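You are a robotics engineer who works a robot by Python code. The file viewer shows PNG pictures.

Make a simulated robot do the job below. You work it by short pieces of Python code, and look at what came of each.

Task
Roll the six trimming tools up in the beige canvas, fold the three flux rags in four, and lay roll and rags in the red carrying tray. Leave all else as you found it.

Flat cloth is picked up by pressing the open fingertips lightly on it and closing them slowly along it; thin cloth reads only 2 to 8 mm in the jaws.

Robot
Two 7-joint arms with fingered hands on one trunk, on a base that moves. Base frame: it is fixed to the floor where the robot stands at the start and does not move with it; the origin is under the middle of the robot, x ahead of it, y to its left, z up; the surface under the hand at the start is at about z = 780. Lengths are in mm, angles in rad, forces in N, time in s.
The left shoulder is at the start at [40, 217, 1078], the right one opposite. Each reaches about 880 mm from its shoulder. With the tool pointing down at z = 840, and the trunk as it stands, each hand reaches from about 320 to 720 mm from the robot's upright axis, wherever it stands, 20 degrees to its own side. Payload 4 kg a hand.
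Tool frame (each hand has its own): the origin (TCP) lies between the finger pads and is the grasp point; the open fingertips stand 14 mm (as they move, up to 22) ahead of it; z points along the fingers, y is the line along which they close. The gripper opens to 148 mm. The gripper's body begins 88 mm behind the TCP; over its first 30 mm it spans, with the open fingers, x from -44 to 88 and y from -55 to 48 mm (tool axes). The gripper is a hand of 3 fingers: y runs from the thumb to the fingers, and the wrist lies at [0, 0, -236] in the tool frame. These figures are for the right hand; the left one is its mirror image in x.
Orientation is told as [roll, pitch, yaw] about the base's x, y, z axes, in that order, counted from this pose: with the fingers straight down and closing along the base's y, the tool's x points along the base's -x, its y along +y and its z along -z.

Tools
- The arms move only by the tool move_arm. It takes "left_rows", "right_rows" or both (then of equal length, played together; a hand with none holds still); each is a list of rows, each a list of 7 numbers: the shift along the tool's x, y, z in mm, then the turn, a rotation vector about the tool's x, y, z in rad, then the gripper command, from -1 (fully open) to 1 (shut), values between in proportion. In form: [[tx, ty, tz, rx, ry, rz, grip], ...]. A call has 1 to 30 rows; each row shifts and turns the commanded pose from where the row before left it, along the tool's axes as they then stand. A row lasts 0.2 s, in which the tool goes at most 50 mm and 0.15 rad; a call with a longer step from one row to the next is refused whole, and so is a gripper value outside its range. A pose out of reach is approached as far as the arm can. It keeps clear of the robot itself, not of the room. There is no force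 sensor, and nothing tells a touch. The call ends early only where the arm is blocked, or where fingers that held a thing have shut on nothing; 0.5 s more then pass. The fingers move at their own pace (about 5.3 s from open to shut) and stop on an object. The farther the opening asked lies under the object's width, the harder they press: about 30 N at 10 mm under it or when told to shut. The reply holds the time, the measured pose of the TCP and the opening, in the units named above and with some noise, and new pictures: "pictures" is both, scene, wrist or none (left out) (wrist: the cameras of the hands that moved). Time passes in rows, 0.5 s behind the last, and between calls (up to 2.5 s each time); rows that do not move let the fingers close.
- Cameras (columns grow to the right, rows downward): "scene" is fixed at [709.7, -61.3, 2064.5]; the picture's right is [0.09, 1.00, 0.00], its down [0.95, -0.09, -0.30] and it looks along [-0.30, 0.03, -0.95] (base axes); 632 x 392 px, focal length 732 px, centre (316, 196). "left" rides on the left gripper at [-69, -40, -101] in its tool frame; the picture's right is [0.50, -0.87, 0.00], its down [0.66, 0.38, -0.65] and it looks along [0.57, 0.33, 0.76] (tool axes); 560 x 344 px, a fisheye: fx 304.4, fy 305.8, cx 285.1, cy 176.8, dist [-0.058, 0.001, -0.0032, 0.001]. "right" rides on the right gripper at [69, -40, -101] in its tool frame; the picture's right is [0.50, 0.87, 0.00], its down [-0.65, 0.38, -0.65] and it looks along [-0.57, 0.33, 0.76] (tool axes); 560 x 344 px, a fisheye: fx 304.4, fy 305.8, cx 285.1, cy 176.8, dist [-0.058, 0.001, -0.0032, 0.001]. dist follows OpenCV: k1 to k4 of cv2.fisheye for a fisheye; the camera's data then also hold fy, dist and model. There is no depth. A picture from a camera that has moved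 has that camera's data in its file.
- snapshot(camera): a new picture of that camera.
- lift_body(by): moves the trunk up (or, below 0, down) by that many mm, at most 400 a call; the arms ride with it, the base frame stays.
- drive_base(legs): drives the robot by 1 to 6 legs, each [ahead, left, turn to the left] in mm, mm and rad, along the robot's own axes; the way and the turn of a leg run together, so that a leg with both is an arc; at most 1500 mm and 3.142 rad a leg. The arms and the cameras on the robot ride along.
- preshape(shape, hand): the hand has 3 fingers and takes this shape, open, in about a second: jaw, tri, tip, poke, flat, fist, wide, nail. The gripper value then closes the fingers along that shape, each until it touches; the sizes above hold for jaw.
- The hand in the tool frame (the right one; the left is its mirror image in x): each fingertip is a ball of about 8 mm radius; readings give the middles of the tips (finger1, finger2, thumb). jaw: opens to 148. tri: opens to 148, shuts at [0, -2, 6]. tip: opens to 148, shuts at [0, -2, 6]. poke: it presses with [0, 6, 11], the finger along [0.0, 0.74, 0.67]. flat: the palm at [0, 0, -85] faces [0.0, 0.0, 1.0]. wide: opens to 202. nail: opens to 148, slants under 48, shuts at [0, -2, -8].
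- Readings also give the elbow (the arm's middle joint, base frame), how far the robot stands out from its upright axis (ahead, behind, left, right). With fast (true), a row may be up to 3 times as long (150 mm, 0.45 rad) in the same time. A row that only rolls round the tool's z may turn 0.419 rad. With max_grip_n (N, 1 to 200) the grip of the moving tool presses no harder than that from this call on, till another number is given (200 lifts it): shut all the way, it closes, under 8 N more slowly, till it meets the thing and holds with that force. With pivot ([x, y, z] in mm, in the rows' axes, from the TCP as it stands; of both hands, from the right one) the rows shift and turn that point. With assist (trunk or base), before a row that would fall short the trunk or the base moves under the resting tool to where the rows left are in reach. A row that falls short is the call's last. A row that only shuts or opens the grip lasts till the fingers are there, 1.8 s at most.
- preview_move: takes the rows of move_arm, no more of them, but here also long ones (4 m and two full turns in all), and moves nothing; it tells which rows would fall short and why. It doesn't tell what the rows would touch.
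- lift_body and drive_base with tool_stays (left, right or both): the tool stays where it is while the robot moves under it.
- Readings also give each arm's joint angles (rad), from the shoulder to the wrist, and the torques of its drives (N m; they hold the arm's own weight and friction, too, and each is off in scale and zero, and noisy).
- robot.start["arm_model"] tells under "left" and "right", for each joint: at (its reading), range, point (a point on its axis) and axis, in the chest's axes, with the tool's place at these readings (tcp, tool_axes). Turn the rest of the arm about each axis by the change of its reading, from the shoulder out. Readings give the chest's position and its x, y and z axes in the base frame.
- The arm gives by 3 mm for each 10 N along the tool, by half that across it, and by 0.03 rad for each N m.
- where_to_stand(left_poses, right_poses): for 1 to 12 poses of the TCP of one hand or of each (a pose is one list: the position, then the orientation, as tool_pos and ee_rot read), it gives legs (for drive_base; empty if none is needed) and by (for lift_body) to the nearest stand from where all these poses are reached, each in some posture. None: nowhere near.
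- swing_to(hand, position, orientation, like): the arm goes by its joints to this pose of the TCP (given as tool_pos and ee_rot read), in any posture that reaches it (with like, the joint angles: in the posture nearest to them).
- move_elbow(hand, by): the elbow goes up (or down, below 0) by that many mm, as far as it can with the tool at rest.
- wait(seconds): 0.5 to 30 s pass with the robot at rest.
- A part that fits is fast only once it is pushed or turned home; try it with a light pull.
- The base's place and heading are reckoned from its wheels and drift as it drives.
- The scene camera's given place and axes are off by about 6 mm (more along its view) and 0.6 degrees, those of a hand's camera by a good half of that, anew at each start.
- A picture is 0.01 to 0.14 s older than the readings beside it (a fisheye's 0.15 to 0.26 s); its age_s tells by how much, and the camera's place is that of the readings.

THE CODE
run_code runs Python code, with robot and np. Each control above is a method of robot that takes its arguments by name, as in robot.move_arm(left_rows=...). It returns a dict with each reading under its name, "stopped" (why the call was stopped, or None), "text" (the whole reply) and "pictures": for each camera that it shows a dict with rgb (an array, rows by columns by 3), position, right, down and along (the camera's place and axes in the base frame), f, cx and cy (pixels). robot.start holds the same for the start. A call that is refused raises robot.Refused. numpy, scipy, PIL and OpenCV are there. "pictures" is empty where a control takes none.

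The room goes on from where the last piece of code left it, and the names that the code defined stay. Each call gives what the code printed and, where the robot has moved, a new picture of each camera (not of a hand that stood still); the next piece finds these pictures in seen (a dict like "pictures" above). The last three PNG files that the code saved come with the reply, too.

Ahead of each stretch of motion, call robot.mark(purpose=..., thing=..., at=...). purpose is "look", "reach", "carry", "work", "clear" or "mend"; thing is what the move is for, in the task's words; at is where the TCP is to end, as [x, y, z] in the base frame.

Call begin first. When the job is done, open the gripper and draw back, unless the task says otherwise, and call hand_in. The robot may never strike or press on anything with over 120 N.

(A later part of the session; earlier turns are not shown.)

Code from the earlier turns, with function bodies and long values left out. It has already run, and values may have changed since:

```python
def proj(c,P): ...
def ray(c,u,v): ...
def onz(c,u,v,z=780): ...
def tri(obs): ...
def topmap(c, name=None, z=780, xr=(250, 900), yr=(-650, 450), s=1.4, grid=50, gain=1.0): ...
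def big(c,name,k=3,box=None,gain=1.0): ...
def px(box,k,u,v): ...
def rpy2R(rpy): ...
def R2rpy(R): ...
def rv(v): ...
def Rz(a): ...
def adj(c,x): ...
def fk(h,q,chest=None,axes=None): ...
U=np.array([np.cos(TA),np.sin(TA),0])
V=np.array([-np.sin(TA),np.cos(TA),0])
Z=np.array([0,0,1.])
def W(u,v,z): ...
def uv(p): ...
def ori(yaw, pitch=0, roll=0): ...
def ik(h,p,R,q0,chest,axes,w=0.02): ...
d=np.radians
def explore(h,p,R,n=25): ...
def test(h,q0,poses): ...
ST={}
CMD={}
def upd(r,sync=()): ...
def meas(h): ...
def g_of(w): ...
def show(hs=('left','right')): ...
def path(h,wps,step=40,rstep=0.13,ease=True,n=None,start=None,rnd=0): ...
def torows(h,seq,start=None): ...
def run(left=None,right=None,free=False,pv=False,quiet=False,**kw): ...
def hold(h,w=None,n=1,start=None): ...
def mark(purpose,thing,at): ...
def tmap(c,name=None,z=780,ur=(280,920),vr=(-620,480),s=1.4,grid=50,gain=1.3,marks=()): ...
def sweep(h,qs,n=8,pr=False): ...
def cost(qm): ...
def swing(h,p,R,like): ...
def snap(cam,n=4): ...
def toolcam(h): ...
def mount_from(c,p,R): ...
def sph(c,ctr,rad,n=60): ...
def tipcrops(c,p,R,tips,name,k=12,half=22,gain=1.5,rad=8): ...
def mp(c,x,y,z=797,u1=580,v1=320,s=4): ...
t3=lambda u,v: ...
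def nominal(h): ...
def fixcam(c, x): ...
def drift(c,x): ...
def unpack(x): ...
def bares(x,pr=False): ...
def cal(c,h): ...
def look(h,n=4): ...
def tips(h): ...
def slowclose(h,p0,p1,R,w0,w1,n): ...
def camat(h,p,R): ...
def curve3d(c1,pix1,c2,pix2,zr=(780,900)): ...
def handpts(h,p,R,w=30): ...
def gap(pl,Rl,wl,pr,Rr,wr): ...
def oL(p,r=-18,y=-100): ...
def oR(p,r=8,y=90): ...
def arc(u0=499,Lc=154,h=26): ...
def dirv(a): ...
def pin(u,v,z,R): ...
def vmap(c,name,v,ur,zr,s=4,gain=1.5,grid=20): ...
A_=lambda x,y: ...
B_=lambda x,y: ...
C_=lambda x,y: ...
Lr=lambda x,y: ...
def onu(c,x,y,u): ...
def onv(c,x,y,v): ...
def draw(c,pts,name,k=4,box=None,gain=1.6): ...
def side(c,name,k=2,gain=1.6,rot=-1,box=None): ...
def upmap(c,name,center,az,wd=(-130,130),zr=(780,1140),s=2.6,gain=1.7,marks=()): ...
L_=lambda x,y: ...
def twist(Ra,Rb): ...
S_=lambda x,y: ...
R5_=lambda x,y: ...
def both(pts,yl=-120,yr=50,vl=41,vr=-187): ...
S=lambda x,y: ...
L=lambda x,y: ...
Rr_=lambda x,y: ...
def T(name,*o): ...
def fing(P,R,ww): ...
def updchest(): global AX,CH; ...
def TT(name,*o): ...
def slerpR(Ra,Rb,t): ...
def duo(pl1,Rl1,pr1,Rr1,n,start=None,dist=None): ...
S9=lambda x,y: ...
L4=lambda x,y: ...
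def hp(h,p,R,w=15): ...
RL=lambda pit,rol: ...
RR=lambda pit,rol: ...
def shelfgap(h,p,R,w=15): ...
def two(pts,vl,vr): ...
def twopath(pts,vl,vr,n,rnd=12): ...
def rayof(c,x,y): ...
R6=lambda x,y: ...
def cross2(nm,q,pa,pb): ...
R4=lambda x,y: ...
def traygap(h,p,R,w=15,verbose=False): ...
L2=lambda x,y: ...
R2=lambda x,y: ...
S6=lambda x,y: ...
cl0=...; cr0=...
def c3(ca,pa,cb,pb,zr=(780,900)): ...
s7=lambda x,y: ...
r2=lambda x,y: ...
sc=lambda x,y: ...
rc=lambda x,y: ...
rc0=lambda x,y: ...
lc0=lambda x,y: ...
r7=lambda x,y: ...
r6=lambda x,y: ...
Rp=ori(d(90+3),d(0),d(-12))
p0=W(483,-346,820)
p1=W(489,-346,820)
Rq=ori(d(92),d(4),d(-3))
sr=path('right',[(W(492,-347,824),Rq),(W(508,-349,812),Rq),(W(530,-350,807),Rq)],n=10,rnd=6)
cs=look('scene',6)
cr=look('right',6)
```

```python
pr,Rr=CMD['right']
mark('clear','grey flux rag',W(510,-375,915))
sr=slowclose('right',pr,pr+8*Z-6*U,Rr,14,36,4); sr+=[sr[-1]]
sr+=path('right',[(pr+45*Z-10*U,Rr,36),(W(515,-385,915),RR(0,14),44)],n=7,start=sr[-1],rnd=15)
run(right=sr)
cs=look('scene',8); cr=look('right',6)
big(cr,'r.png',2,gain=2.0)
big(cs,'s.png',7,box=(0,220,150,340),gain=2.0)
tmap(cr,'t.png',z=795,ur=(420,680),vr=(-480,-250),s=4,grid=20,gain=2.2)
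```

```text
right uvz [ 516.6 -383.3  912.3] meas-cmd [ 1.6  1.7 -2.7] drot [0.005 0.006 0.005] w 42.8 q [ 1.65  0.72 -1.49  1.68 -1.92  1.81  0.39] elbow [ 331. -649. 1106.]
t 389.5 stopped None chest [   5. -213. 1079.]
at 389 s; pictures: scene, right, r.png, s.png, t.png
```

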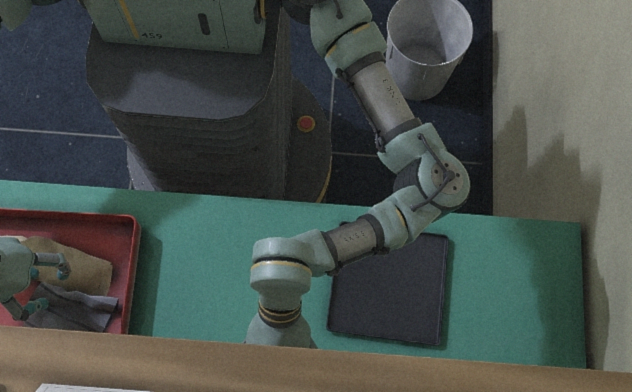

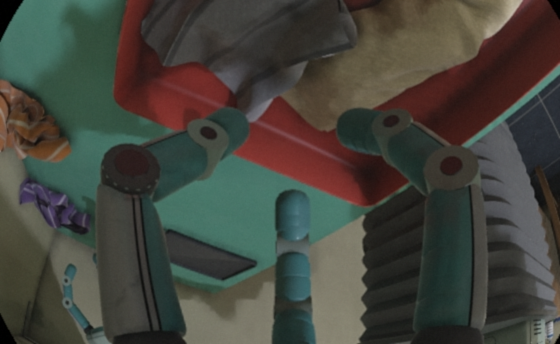

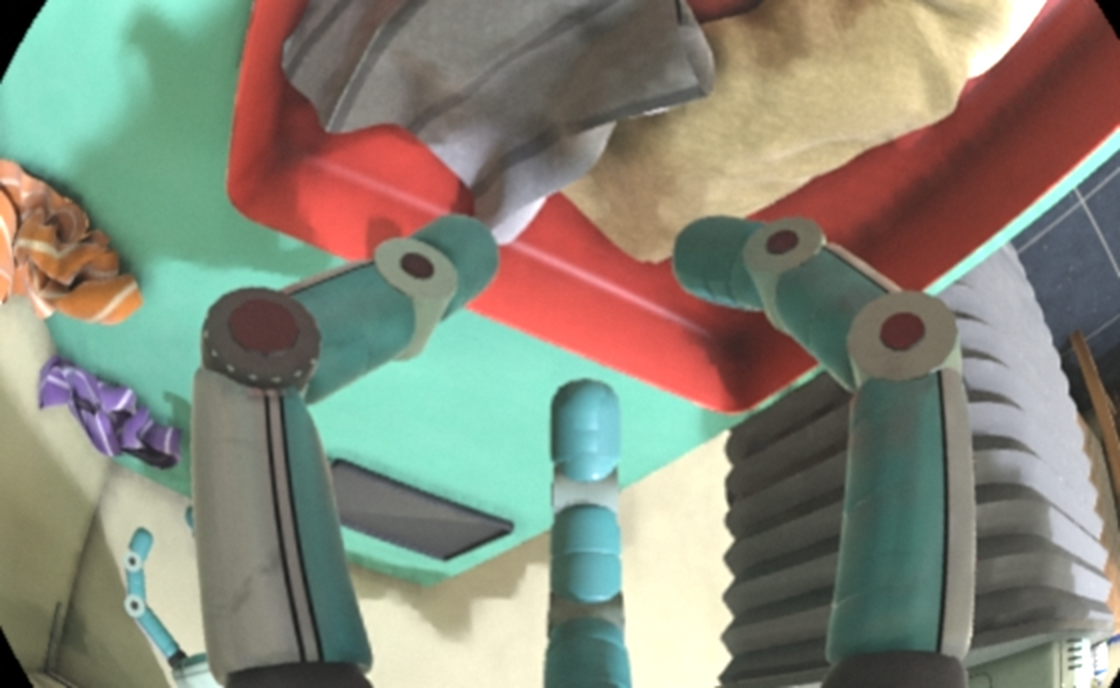

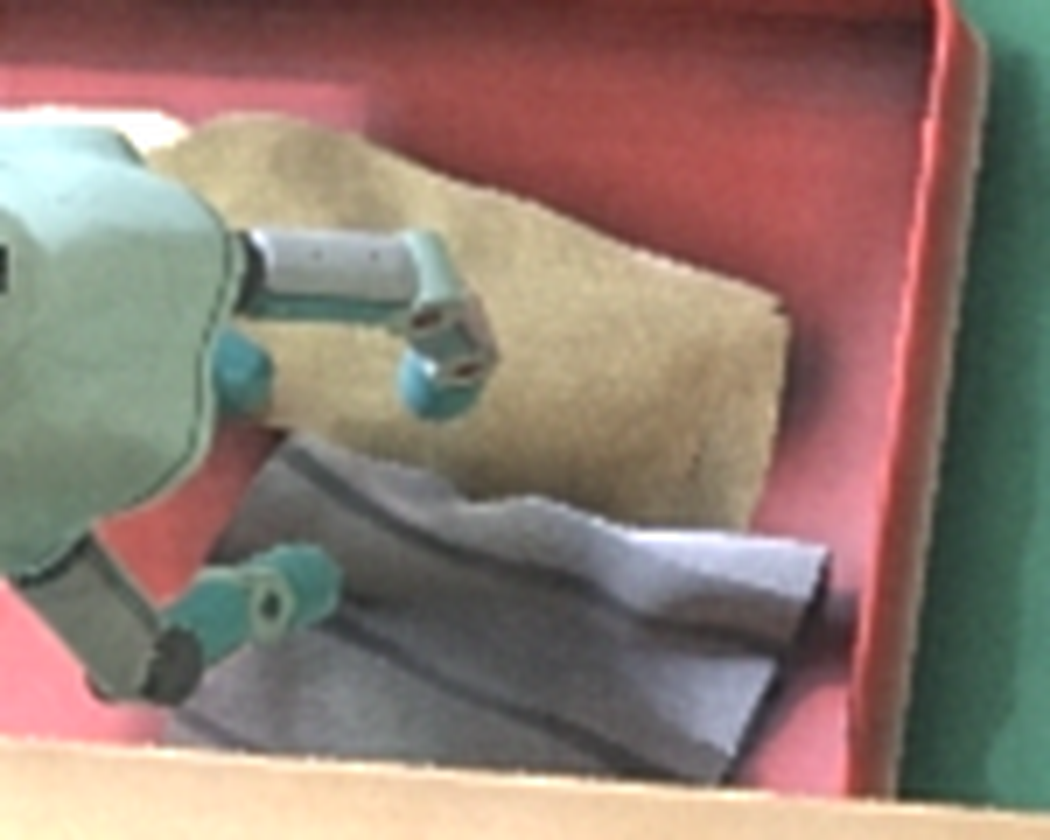

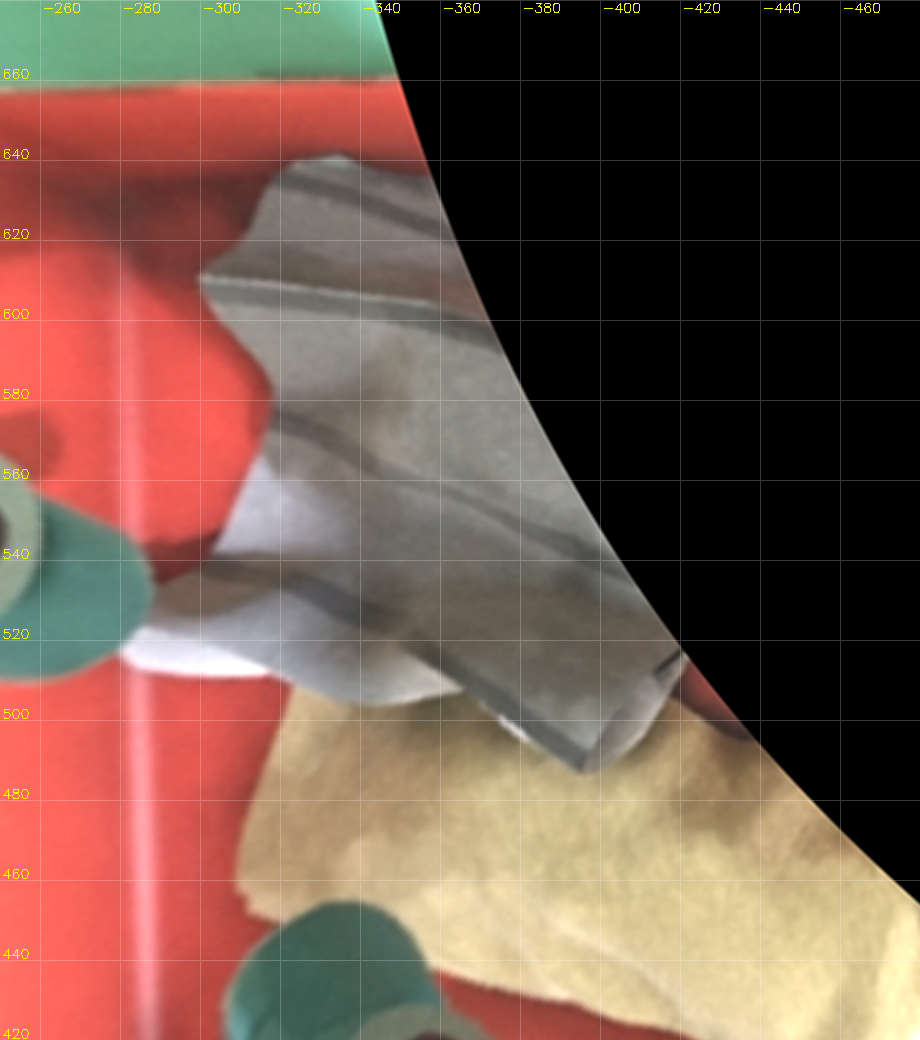

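```python
Rs_=ori(d(30),d(22),d(8))
def lowest(h,R,w):
    P_,r_=handpts(h,np.zeros(3),R,w); return float((np.array(P_)[:,2]-np.array(r_)).min())
lo=lowest('right',Rs_,0); print('lowest',lo)
zc=792.5-lo+2.3
A_=W(611,-331,zc)
print(zc,traygap('right',A_,Rs_,0),traygap('right',A_+25*Z,Rs_,0)); fing(A_,Rs_,0)
sr=path('right',[(W(600,-338,880),Rs_,0),(A_+25*Z,Rs_,0),(A_,Rs_,0)],n=11,rnd=10)
print([traygap('right',x[0],x[1],10)[0] for x in sr],min(shelfgap('right',*x[:2]) for x in sr))
run(right=sr,pv=True)
```

```text
lowest -17.476650972579975
812.2766509725799 (11, 795) (12, 820)
   f1 [ 606. -330.  804.]
   f2 [ 617. -324.  809.]
   th [ 617. -337.  807.]
[114, 107, 100, 90, 78, 65, 55, 43, 29, 10, 9] 39
11 rows; every row is in reach
right fingertips at the last pose, as now bent (base frame): [[526.0, -416.0, 793.0], [571.0, -400.0, 813.0], [563.0, -451.0, 806.0]]
at 389 s; pictures: scene
```

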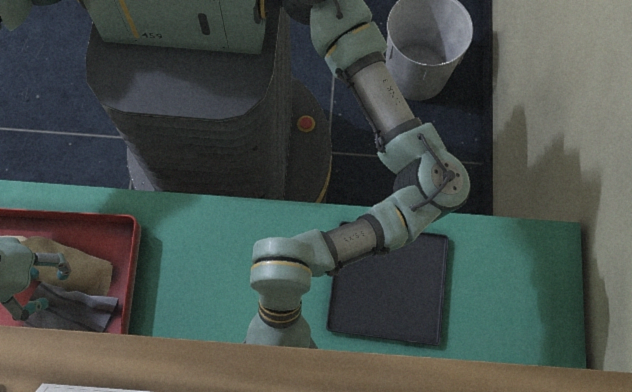

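```python
zc=811.5; A_=W(611,-331,zc)
mark('mend','grey flux rag: smooth the top half',W(505,-331,zc+14))
sr=path('right',[(W(600,-338,880),Rs_,0),(A_+25*Z,Rs_,0),(A_,Rs_,0)],n=12,rnd=10)
sr+=path('right',[(W(562,-331,zc),Rs_),(W(535,-331,zc+5),Rs_),(W(508,-331,zc+13),Rs_)],n=11,start=sr[-1])
sr+=path('right',[(W(490,-335,860),Rs_),(W(500,-340,925),ori(d(60),d(15),d(12)),30)],n=6,start=sr[-1],rnd=15)
run(right=sr)
cs=look('scene',8); cr=look('right',6)
big(cr,'r.png',2,gain=2.0)
big(cs,'s.png',7,box=(0,220,150,340),gain=2.0)
tmap(cr,'t.png',z=795,ur=(420,680),vr=(-480,-250),s=4,grid=20,gain=2.2)
```

```text
right uvz [ 501.7 -337.3  923. ] meas-cmd [ 1.7  2.7 -2. ] drot [0.004 0.004 0.003] w 29.7 q [ 1.61  0.7  -1.39  2.   -2.21  1.78  1.3 ] elbow [ 337. -642. 1097.]
t 395.7 stopped None chest [   5. -213. 1079.]
at 396 s; pictures: scene, right, r.png, s.png, t.png
```

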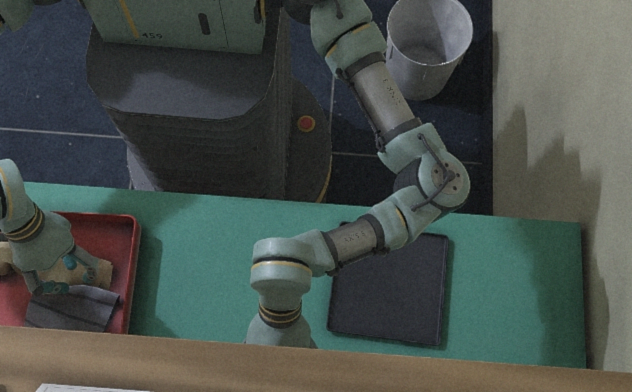

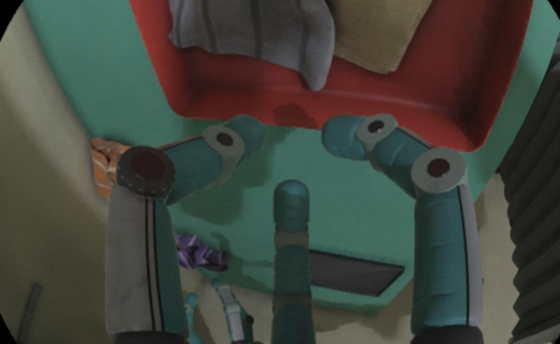

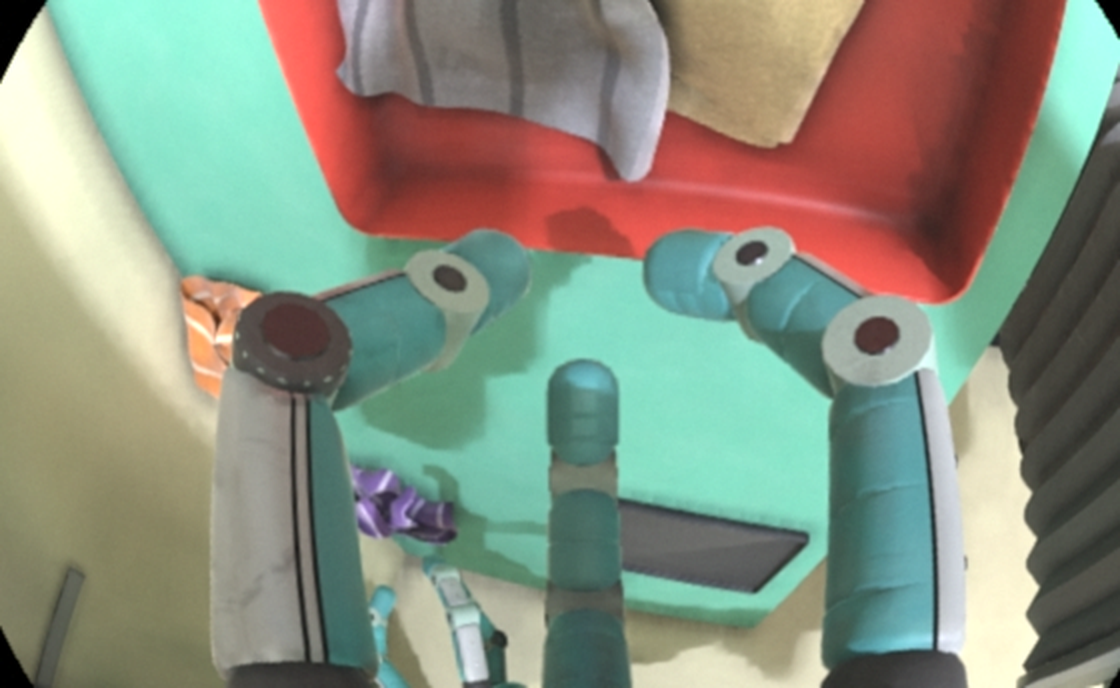

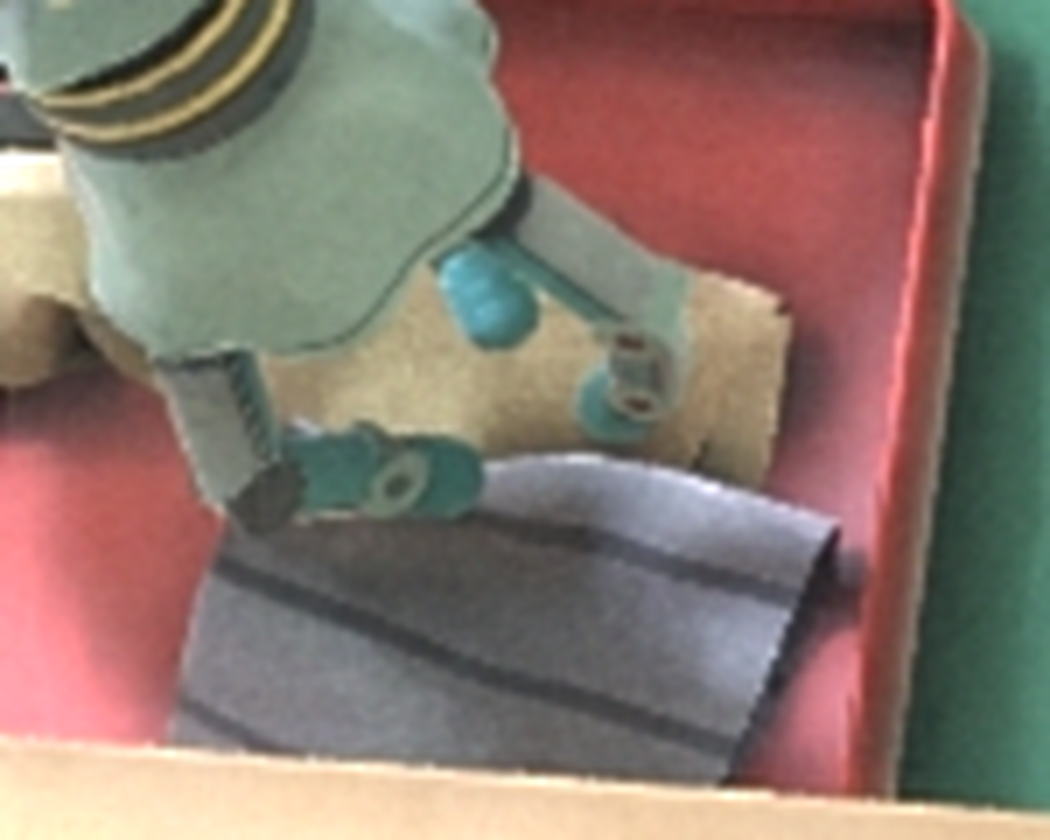

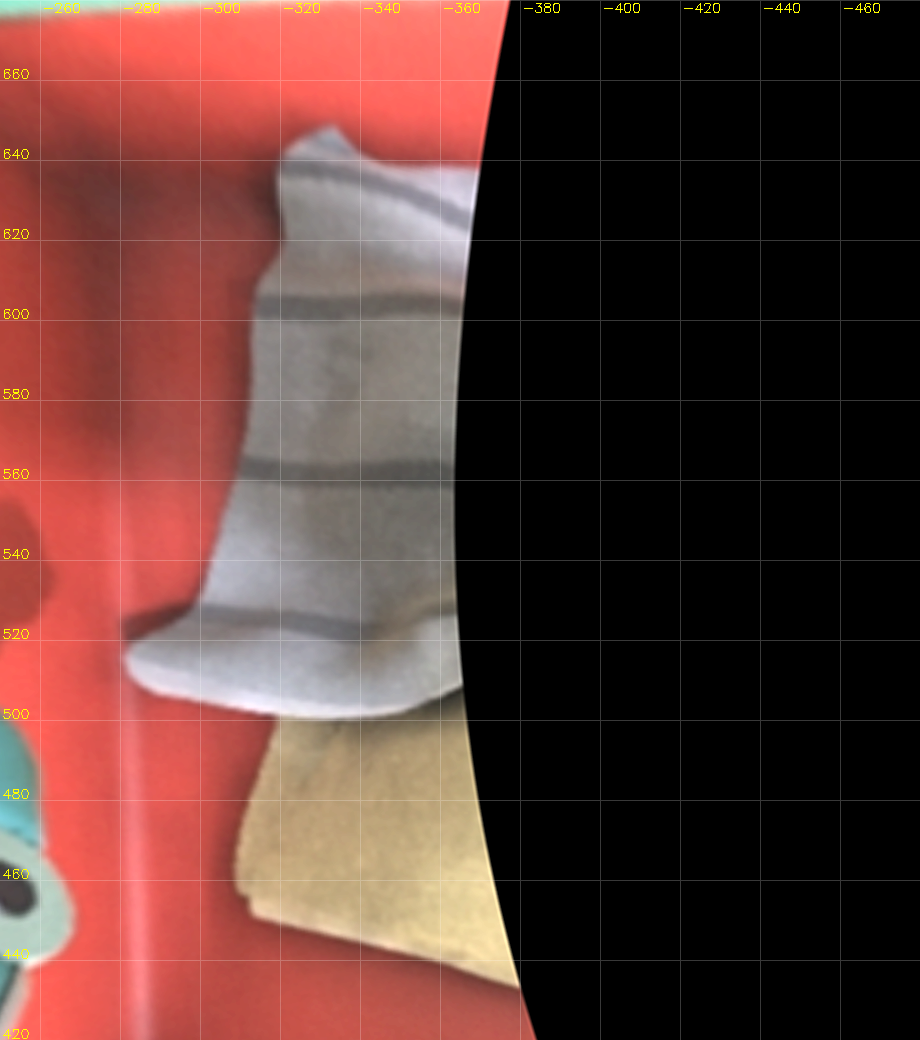

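```python
cl=look('left',8)
big(cl,'l.png',7,box=(135,40,325,170),gain=1.8)
big(cl0,'l0.png',10,box=(375,210,515,300),gain=1.8)
Co=TT('orange corner',(cl,*r2(609,174)),lc0(1003,520))
Cp=TT('purple tip',(cl,*r2(938,113)),lc0(1115,505))
tmap(cl,'t.png',z=795,ur=(660,900),vr=(-200,340),s=2.6,grid=20,gain=1.8)
```

```text
orange corner [817.8  26.6 781.3] [0.7 0.7]
purple tip [909.4 343.8 649.1] [23.6 23.6]
at 396 s; pictures: l.png, l0.png, t.png
```

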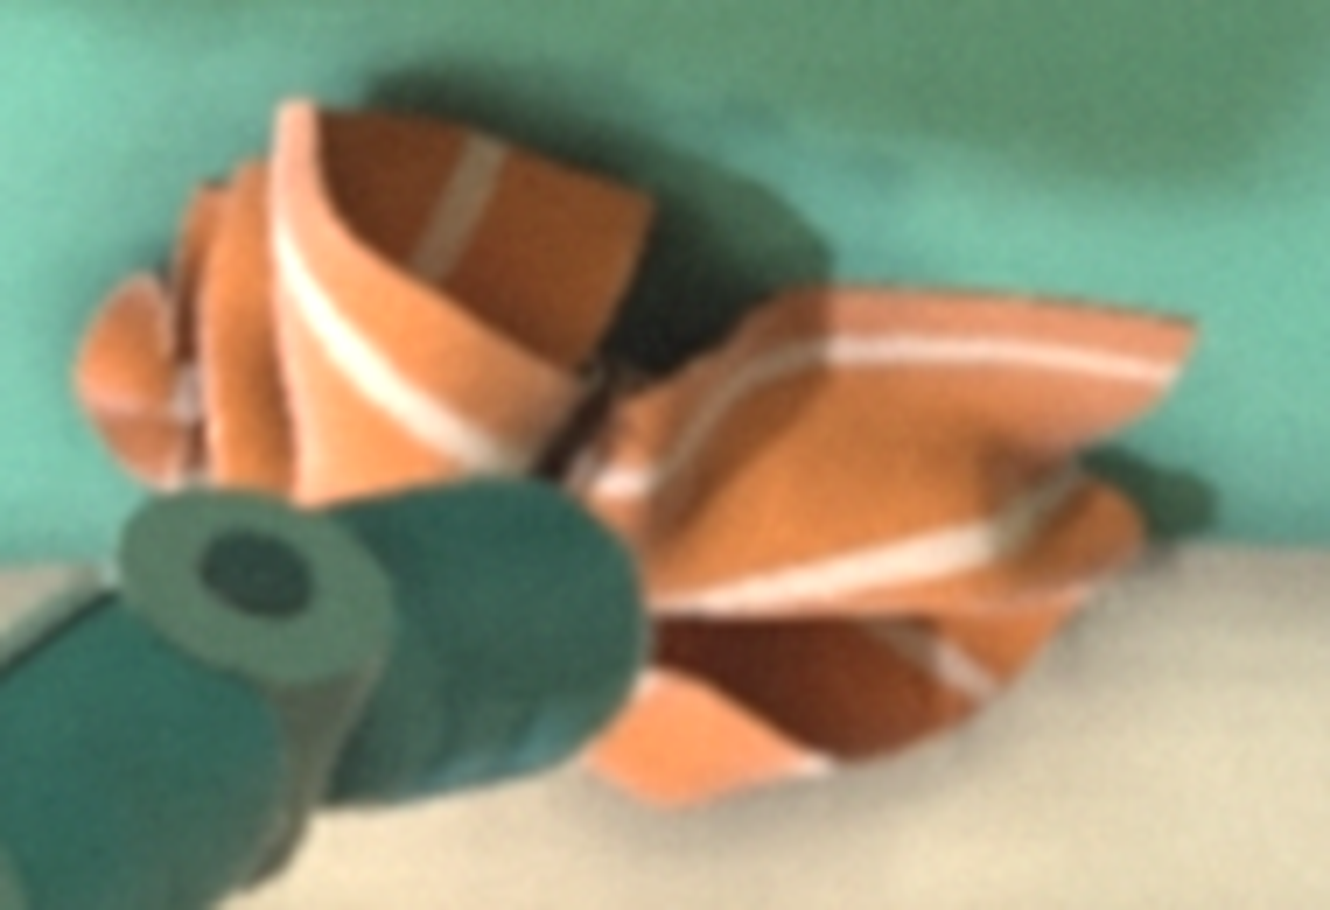

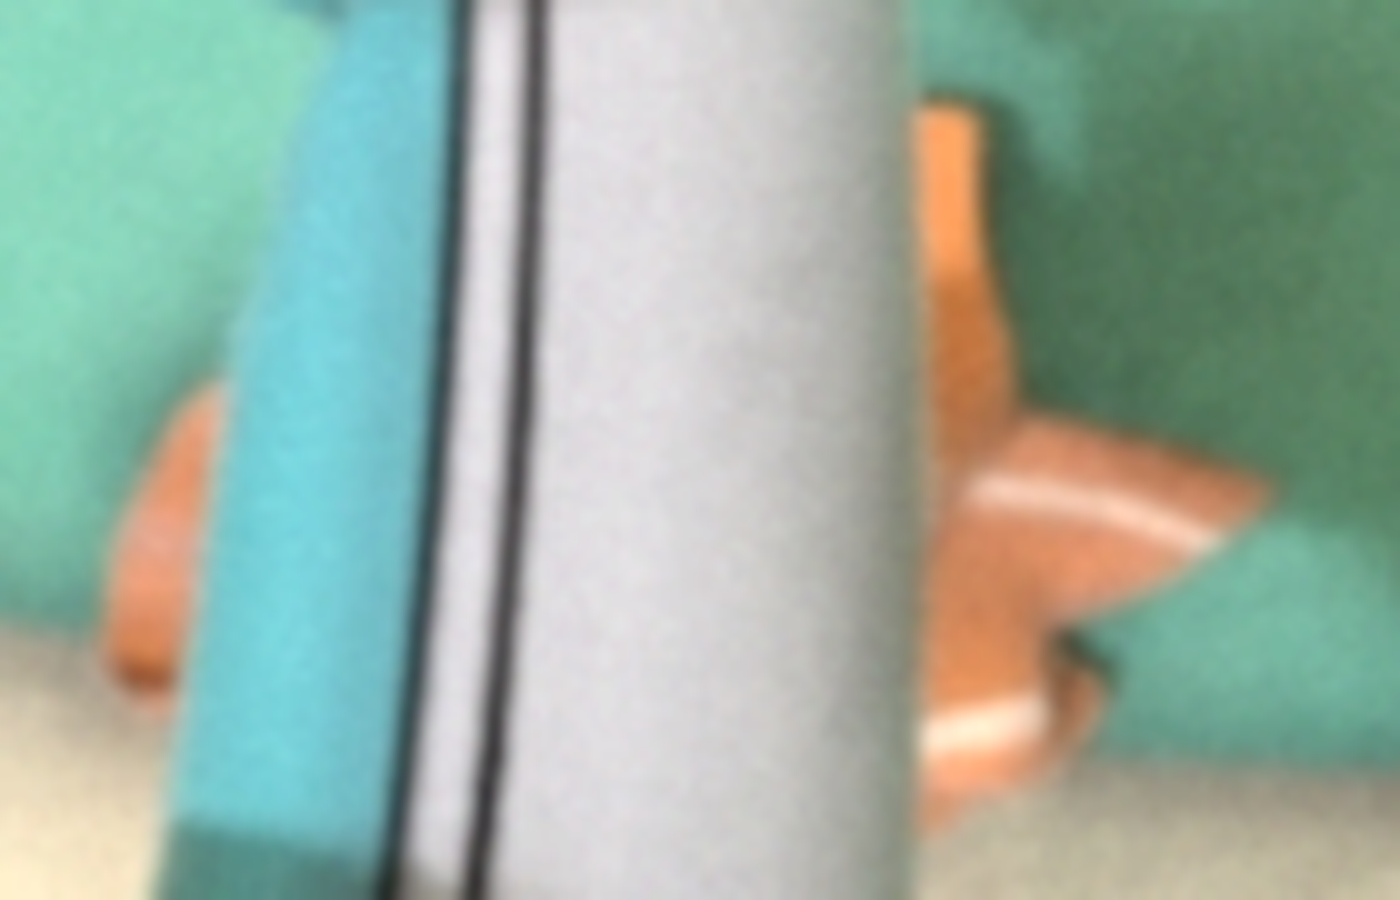

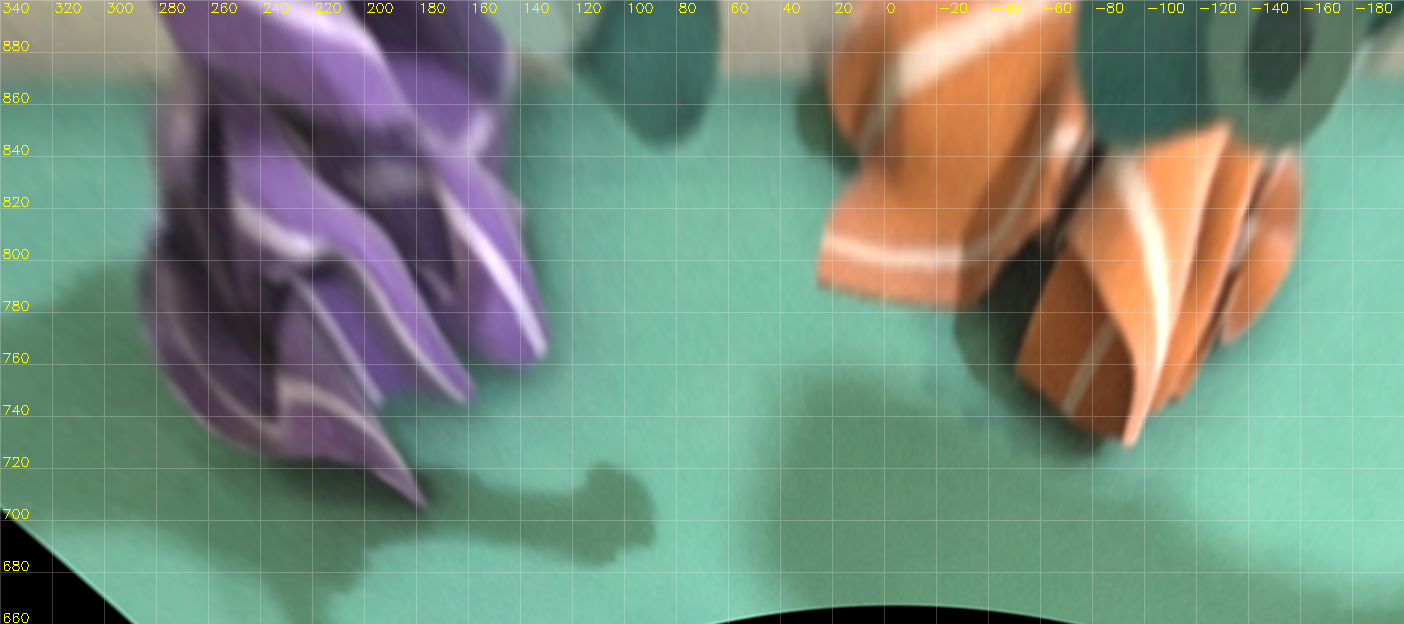

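```python
L7=lambda x,y:(cl,135+x/7-0.5,40+y/7-0.5)
Cn=TT('near corner',L7(300,100),(cr0,*r2(276,228)))
TT('near corner',L7(300,100),(cl0,375+950/10-.5,210+102/10-.5))
print([np.round(uv(onz(*L7(300,100),z_))) for z_ in (783,795,810)])
cl1=cl
sl=path('left',[(W(680,-75,868),RL(40,0),50)],n=8)
sr=path('right',[(W(490,-290,935),ori(d(60),d(20),d(35)),44)],n=8)
print(min(shelfgap('left',*x[:2]) for x in sl),gap(*sl[-1][:2],50,*sr[-1][:2],44))
assert min(shelfgap('left',*x[:2]) for x in sl)>15
mark('reach','orange flux rag: near corner',W(735,-90,800))
run(left=sl,right=sr)
cl=look('left',8); cr=look('right',8)
big(cl,'l.png',4,box=(120,0,440,240),gain=1.8); big(cr,'r.png',2,gain=1.6)
```

```text
near corner [728.  -92.5 796.4] [0.6 0.6]
near corner [726.9 -92.4 796.1] [0.3 0.3]
[array([ 744., -100.,  783.]), array([729., -93., 795.]), array([709., -84., 810.])]
63 (np.float64(132.8), (np.int64(24), np.int64(17)))
left uvz [682.2 -73.8 867.2] meas-cmd [ 2.2  1.2 -0.8] drot [-0.003  0.004  0.008] w 49.3 q [ 1.24  0.47 -1.13  1.61  1.24 -1.78  0.49] elbow [365. 143. 981.]
right uvz [ 491.3 -288.   932.9] meas-cmd [ 1.3  2.  -2.1] drot [0.004 0.006 0.004] w 43.6 q [ 1.35  0.77 -1.13  2.14 -2.19  1.47  1.54] elbow [ 316. -664. 1028.]
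t 397.8 stopped None chest [   5. -213. 1076.]
at 398 s; pictures: scene, right, left, l.png, r.png
```

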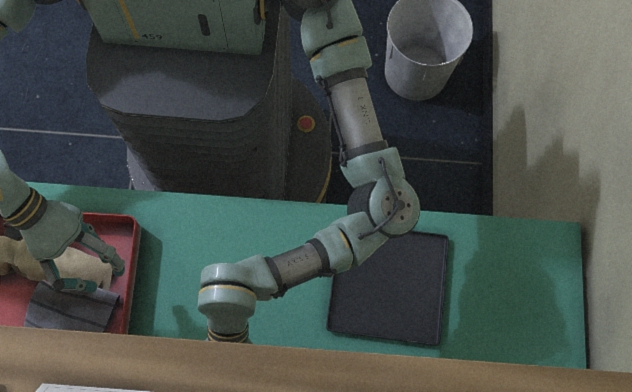

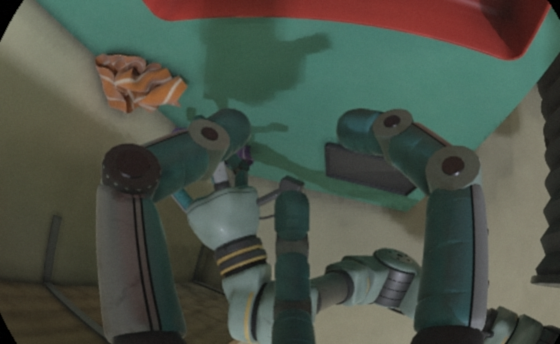

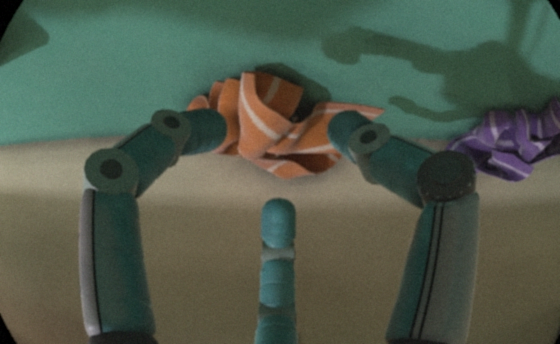

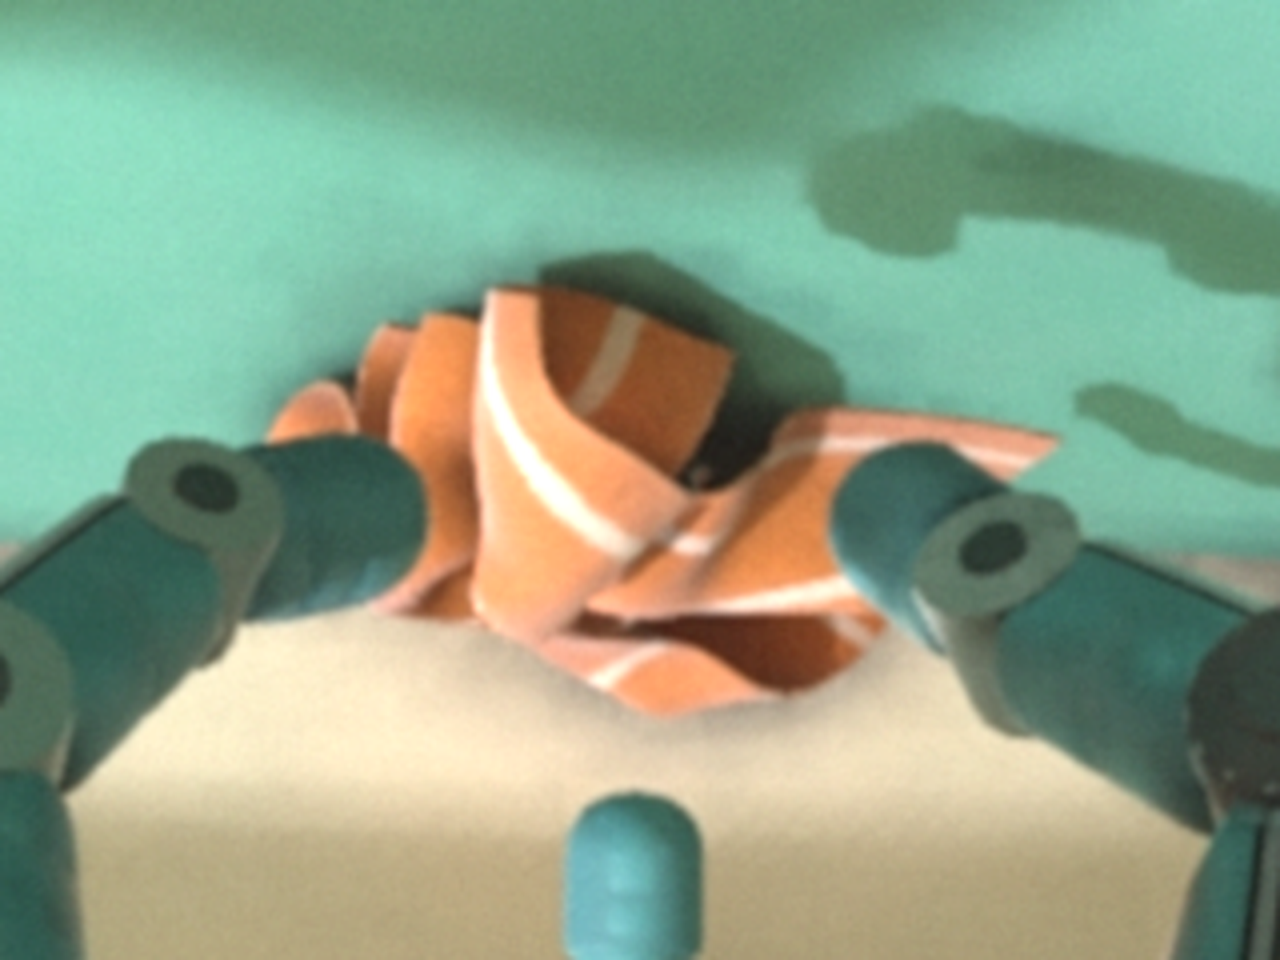

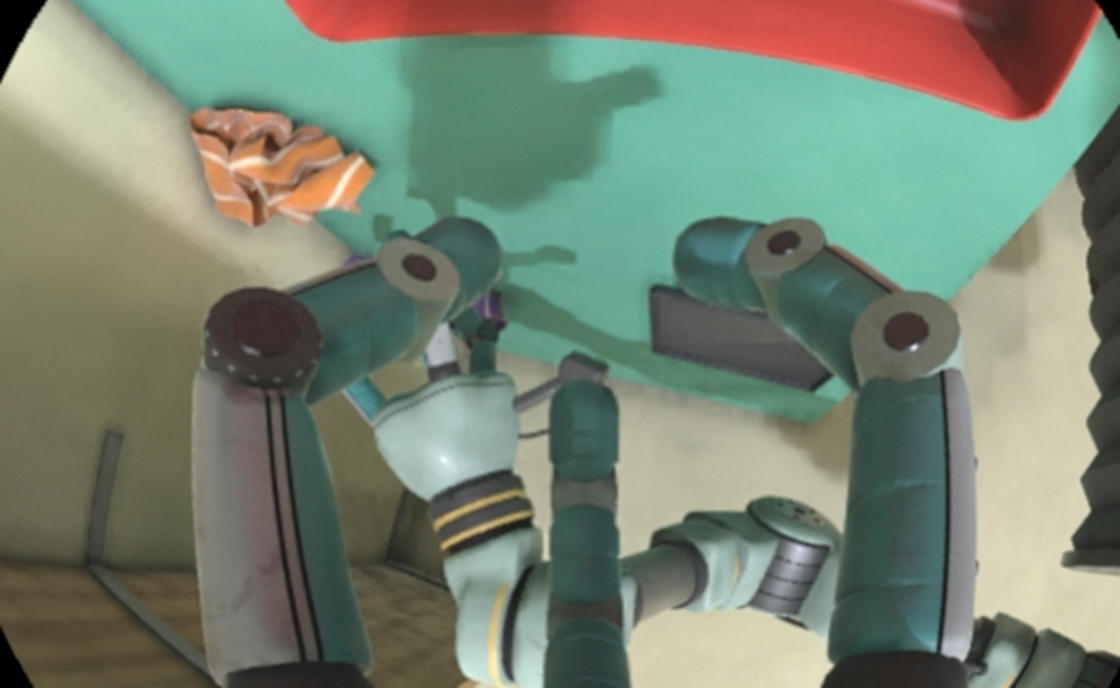

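```python
L7=lambda x,y:(cl1,135+x/7-0.5,40+y/7-0.5); L4=lambda x,y:(cl,120+x/4-0.5,y/4-0.5)
big(cr,'r.png',12,box=(90,45,200,125),gain=1.8)
big(cl,'l.png',10,box=(215,55,325,165),gain=1.8)
TT('corner',L7(314,102),L4(541,290)); TT('s1 end',L7(290,102),L4(492,291)); TT('s2 end',L7(490,143),L4(632,308)); TT('dark end',L7(655,200),L4(735,355))
TT('hem top',L7(580,372),L4(692,497)); TT('s1 top',L7(505,462),L4(632,552))
TT('lobe2',L7(245,162),L4(428,314))
print('hem'); hem=c3(cl,[L4(*p)[1:] for p in [(541,320),(545,360),(560,395),(595,430),(640,462)]],cl1,[L7(*p)[1:] for p in [(314,102),(320,150),(330,190),(360,230),(420,275),(500,325),(580,372)]])
```

```text
corner [728.5 -90.8 795.4] [0.3 0.3]
s1 end [739.5 -99.9 788. ] [1.1 1.1]
s2 end [762.8 -76.7 780. ] [0. 0.]
dark end [781.2 -55.4 780. ] [0.8 0.8]
hem top [779.8 -63.6 811.4] [1.6 1.6]
s1 top [788.9 -75.5 820.5] [1.1 1.1]
lobe2 [ 763.6 -116.1  779.8] [0.7 0.7]
hem
    [732. -91. 799.] 0.1
    [740. -91. 802.] 0.0
    [805. -93. 780.] 0.2
    [794. -85. 793.] 2.3
    [745. -74. 819.] 2.7
at 398 s; pictures: r.png, l.png
```

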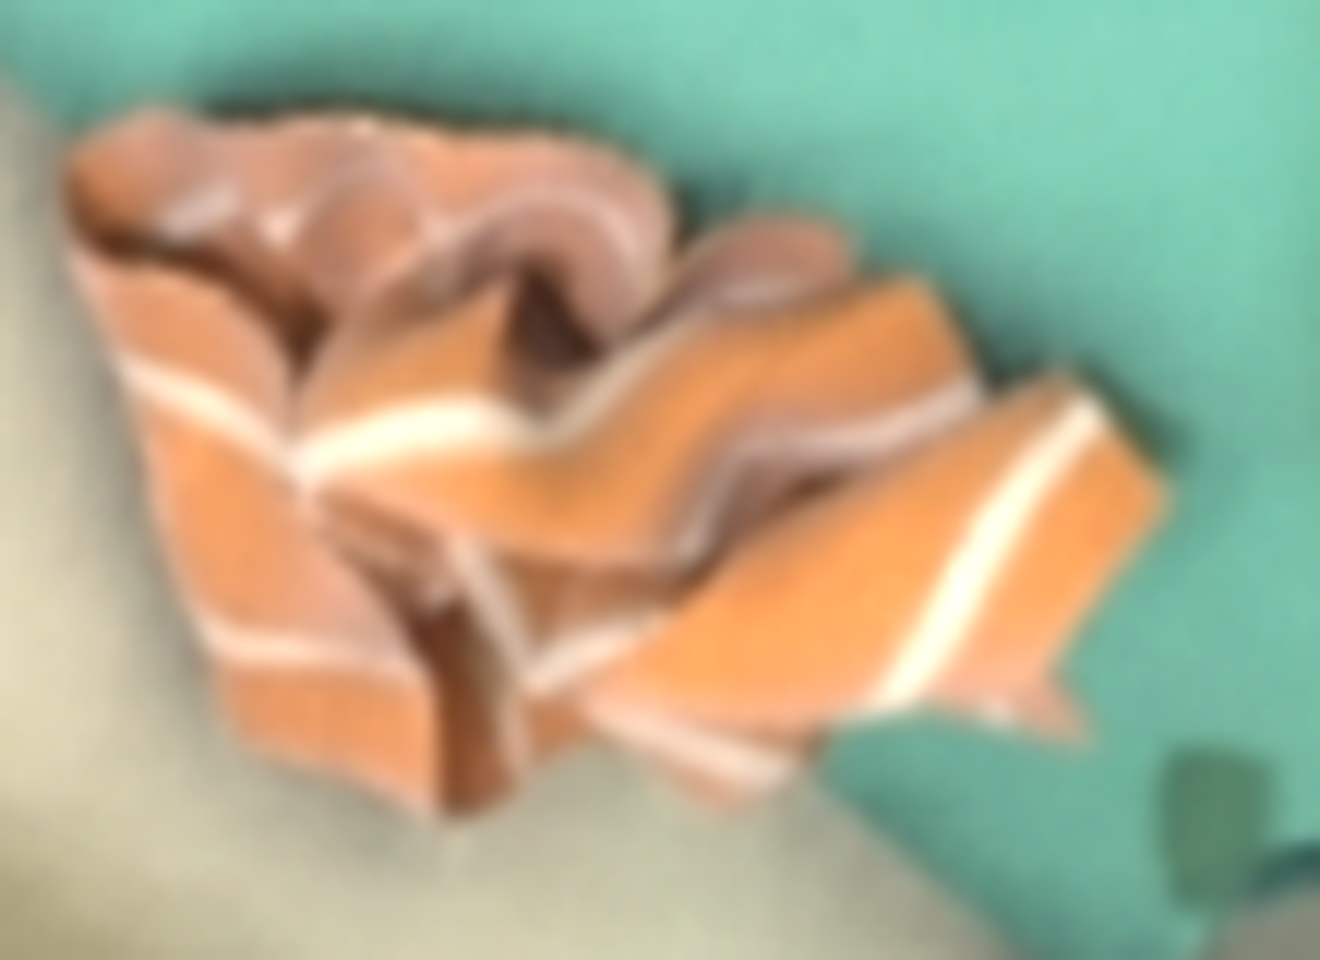

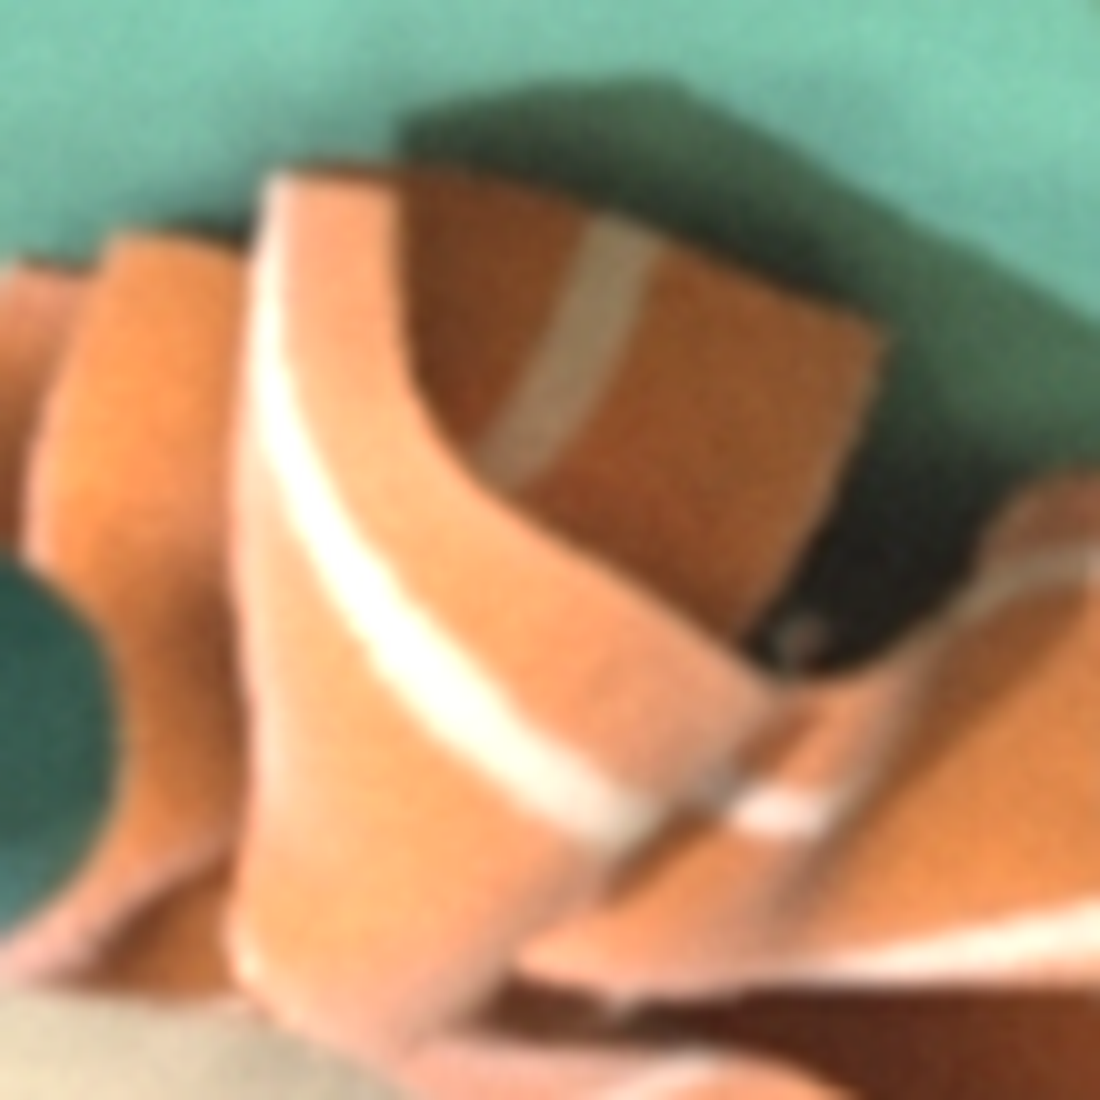

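```python
Ro=Rz(d(-22))@RL(48,0); zz=Ro[:,2]
Pc=W(746,-96,795); Pt=Pc-6*zz
for w_ in (42,14): print(w_,lowest('left',Ro,w_))
Po=Pt.copy(); Po[2]=783.5-lowest('left',Ro,42)+0.5
print(uv(Pt),uv(Po)); fing(Po,Ro,42)
pre=Po-28*zz
sl=path('left',[(pre,Ro,42)],n=6)
run(left=sl)
cl2=cl; cl=look('left',8)
draw(cl,[('C',W(728.5,-90.8,795.4)),('P',Pc)],'l.png',k=5,box=(170,40,390,220))
cr=look('right',8); big(cr,'r.png',8,box=(100,45,260,165),gain=1.8)
```

```text
42 -23.790383607575368
14 -18.588369829233606
[741.8658087  -94.32967829 799.01478364] [741.8658087  -94.32967829 807.79038361]
   f1 [ 764. -103.  825.]
   f2 [ 728. -116.  793.]
   th [746. -69. 793.]
left uvz [724.9 -84.6 825.8] meas-cmd [ 2.4  2.  -0.7] drot [ 0.001 -0.001  0.007] w 40.3 q [ 1.13  0.51 -1.09  1.44  1.09 -1.16 -0.22] elbow [346. 159. 949.]
t 399.6 stopped None chest [   5. -213. 1076.]
at 400 s; pictures: scene, left, l.png, r.png
```

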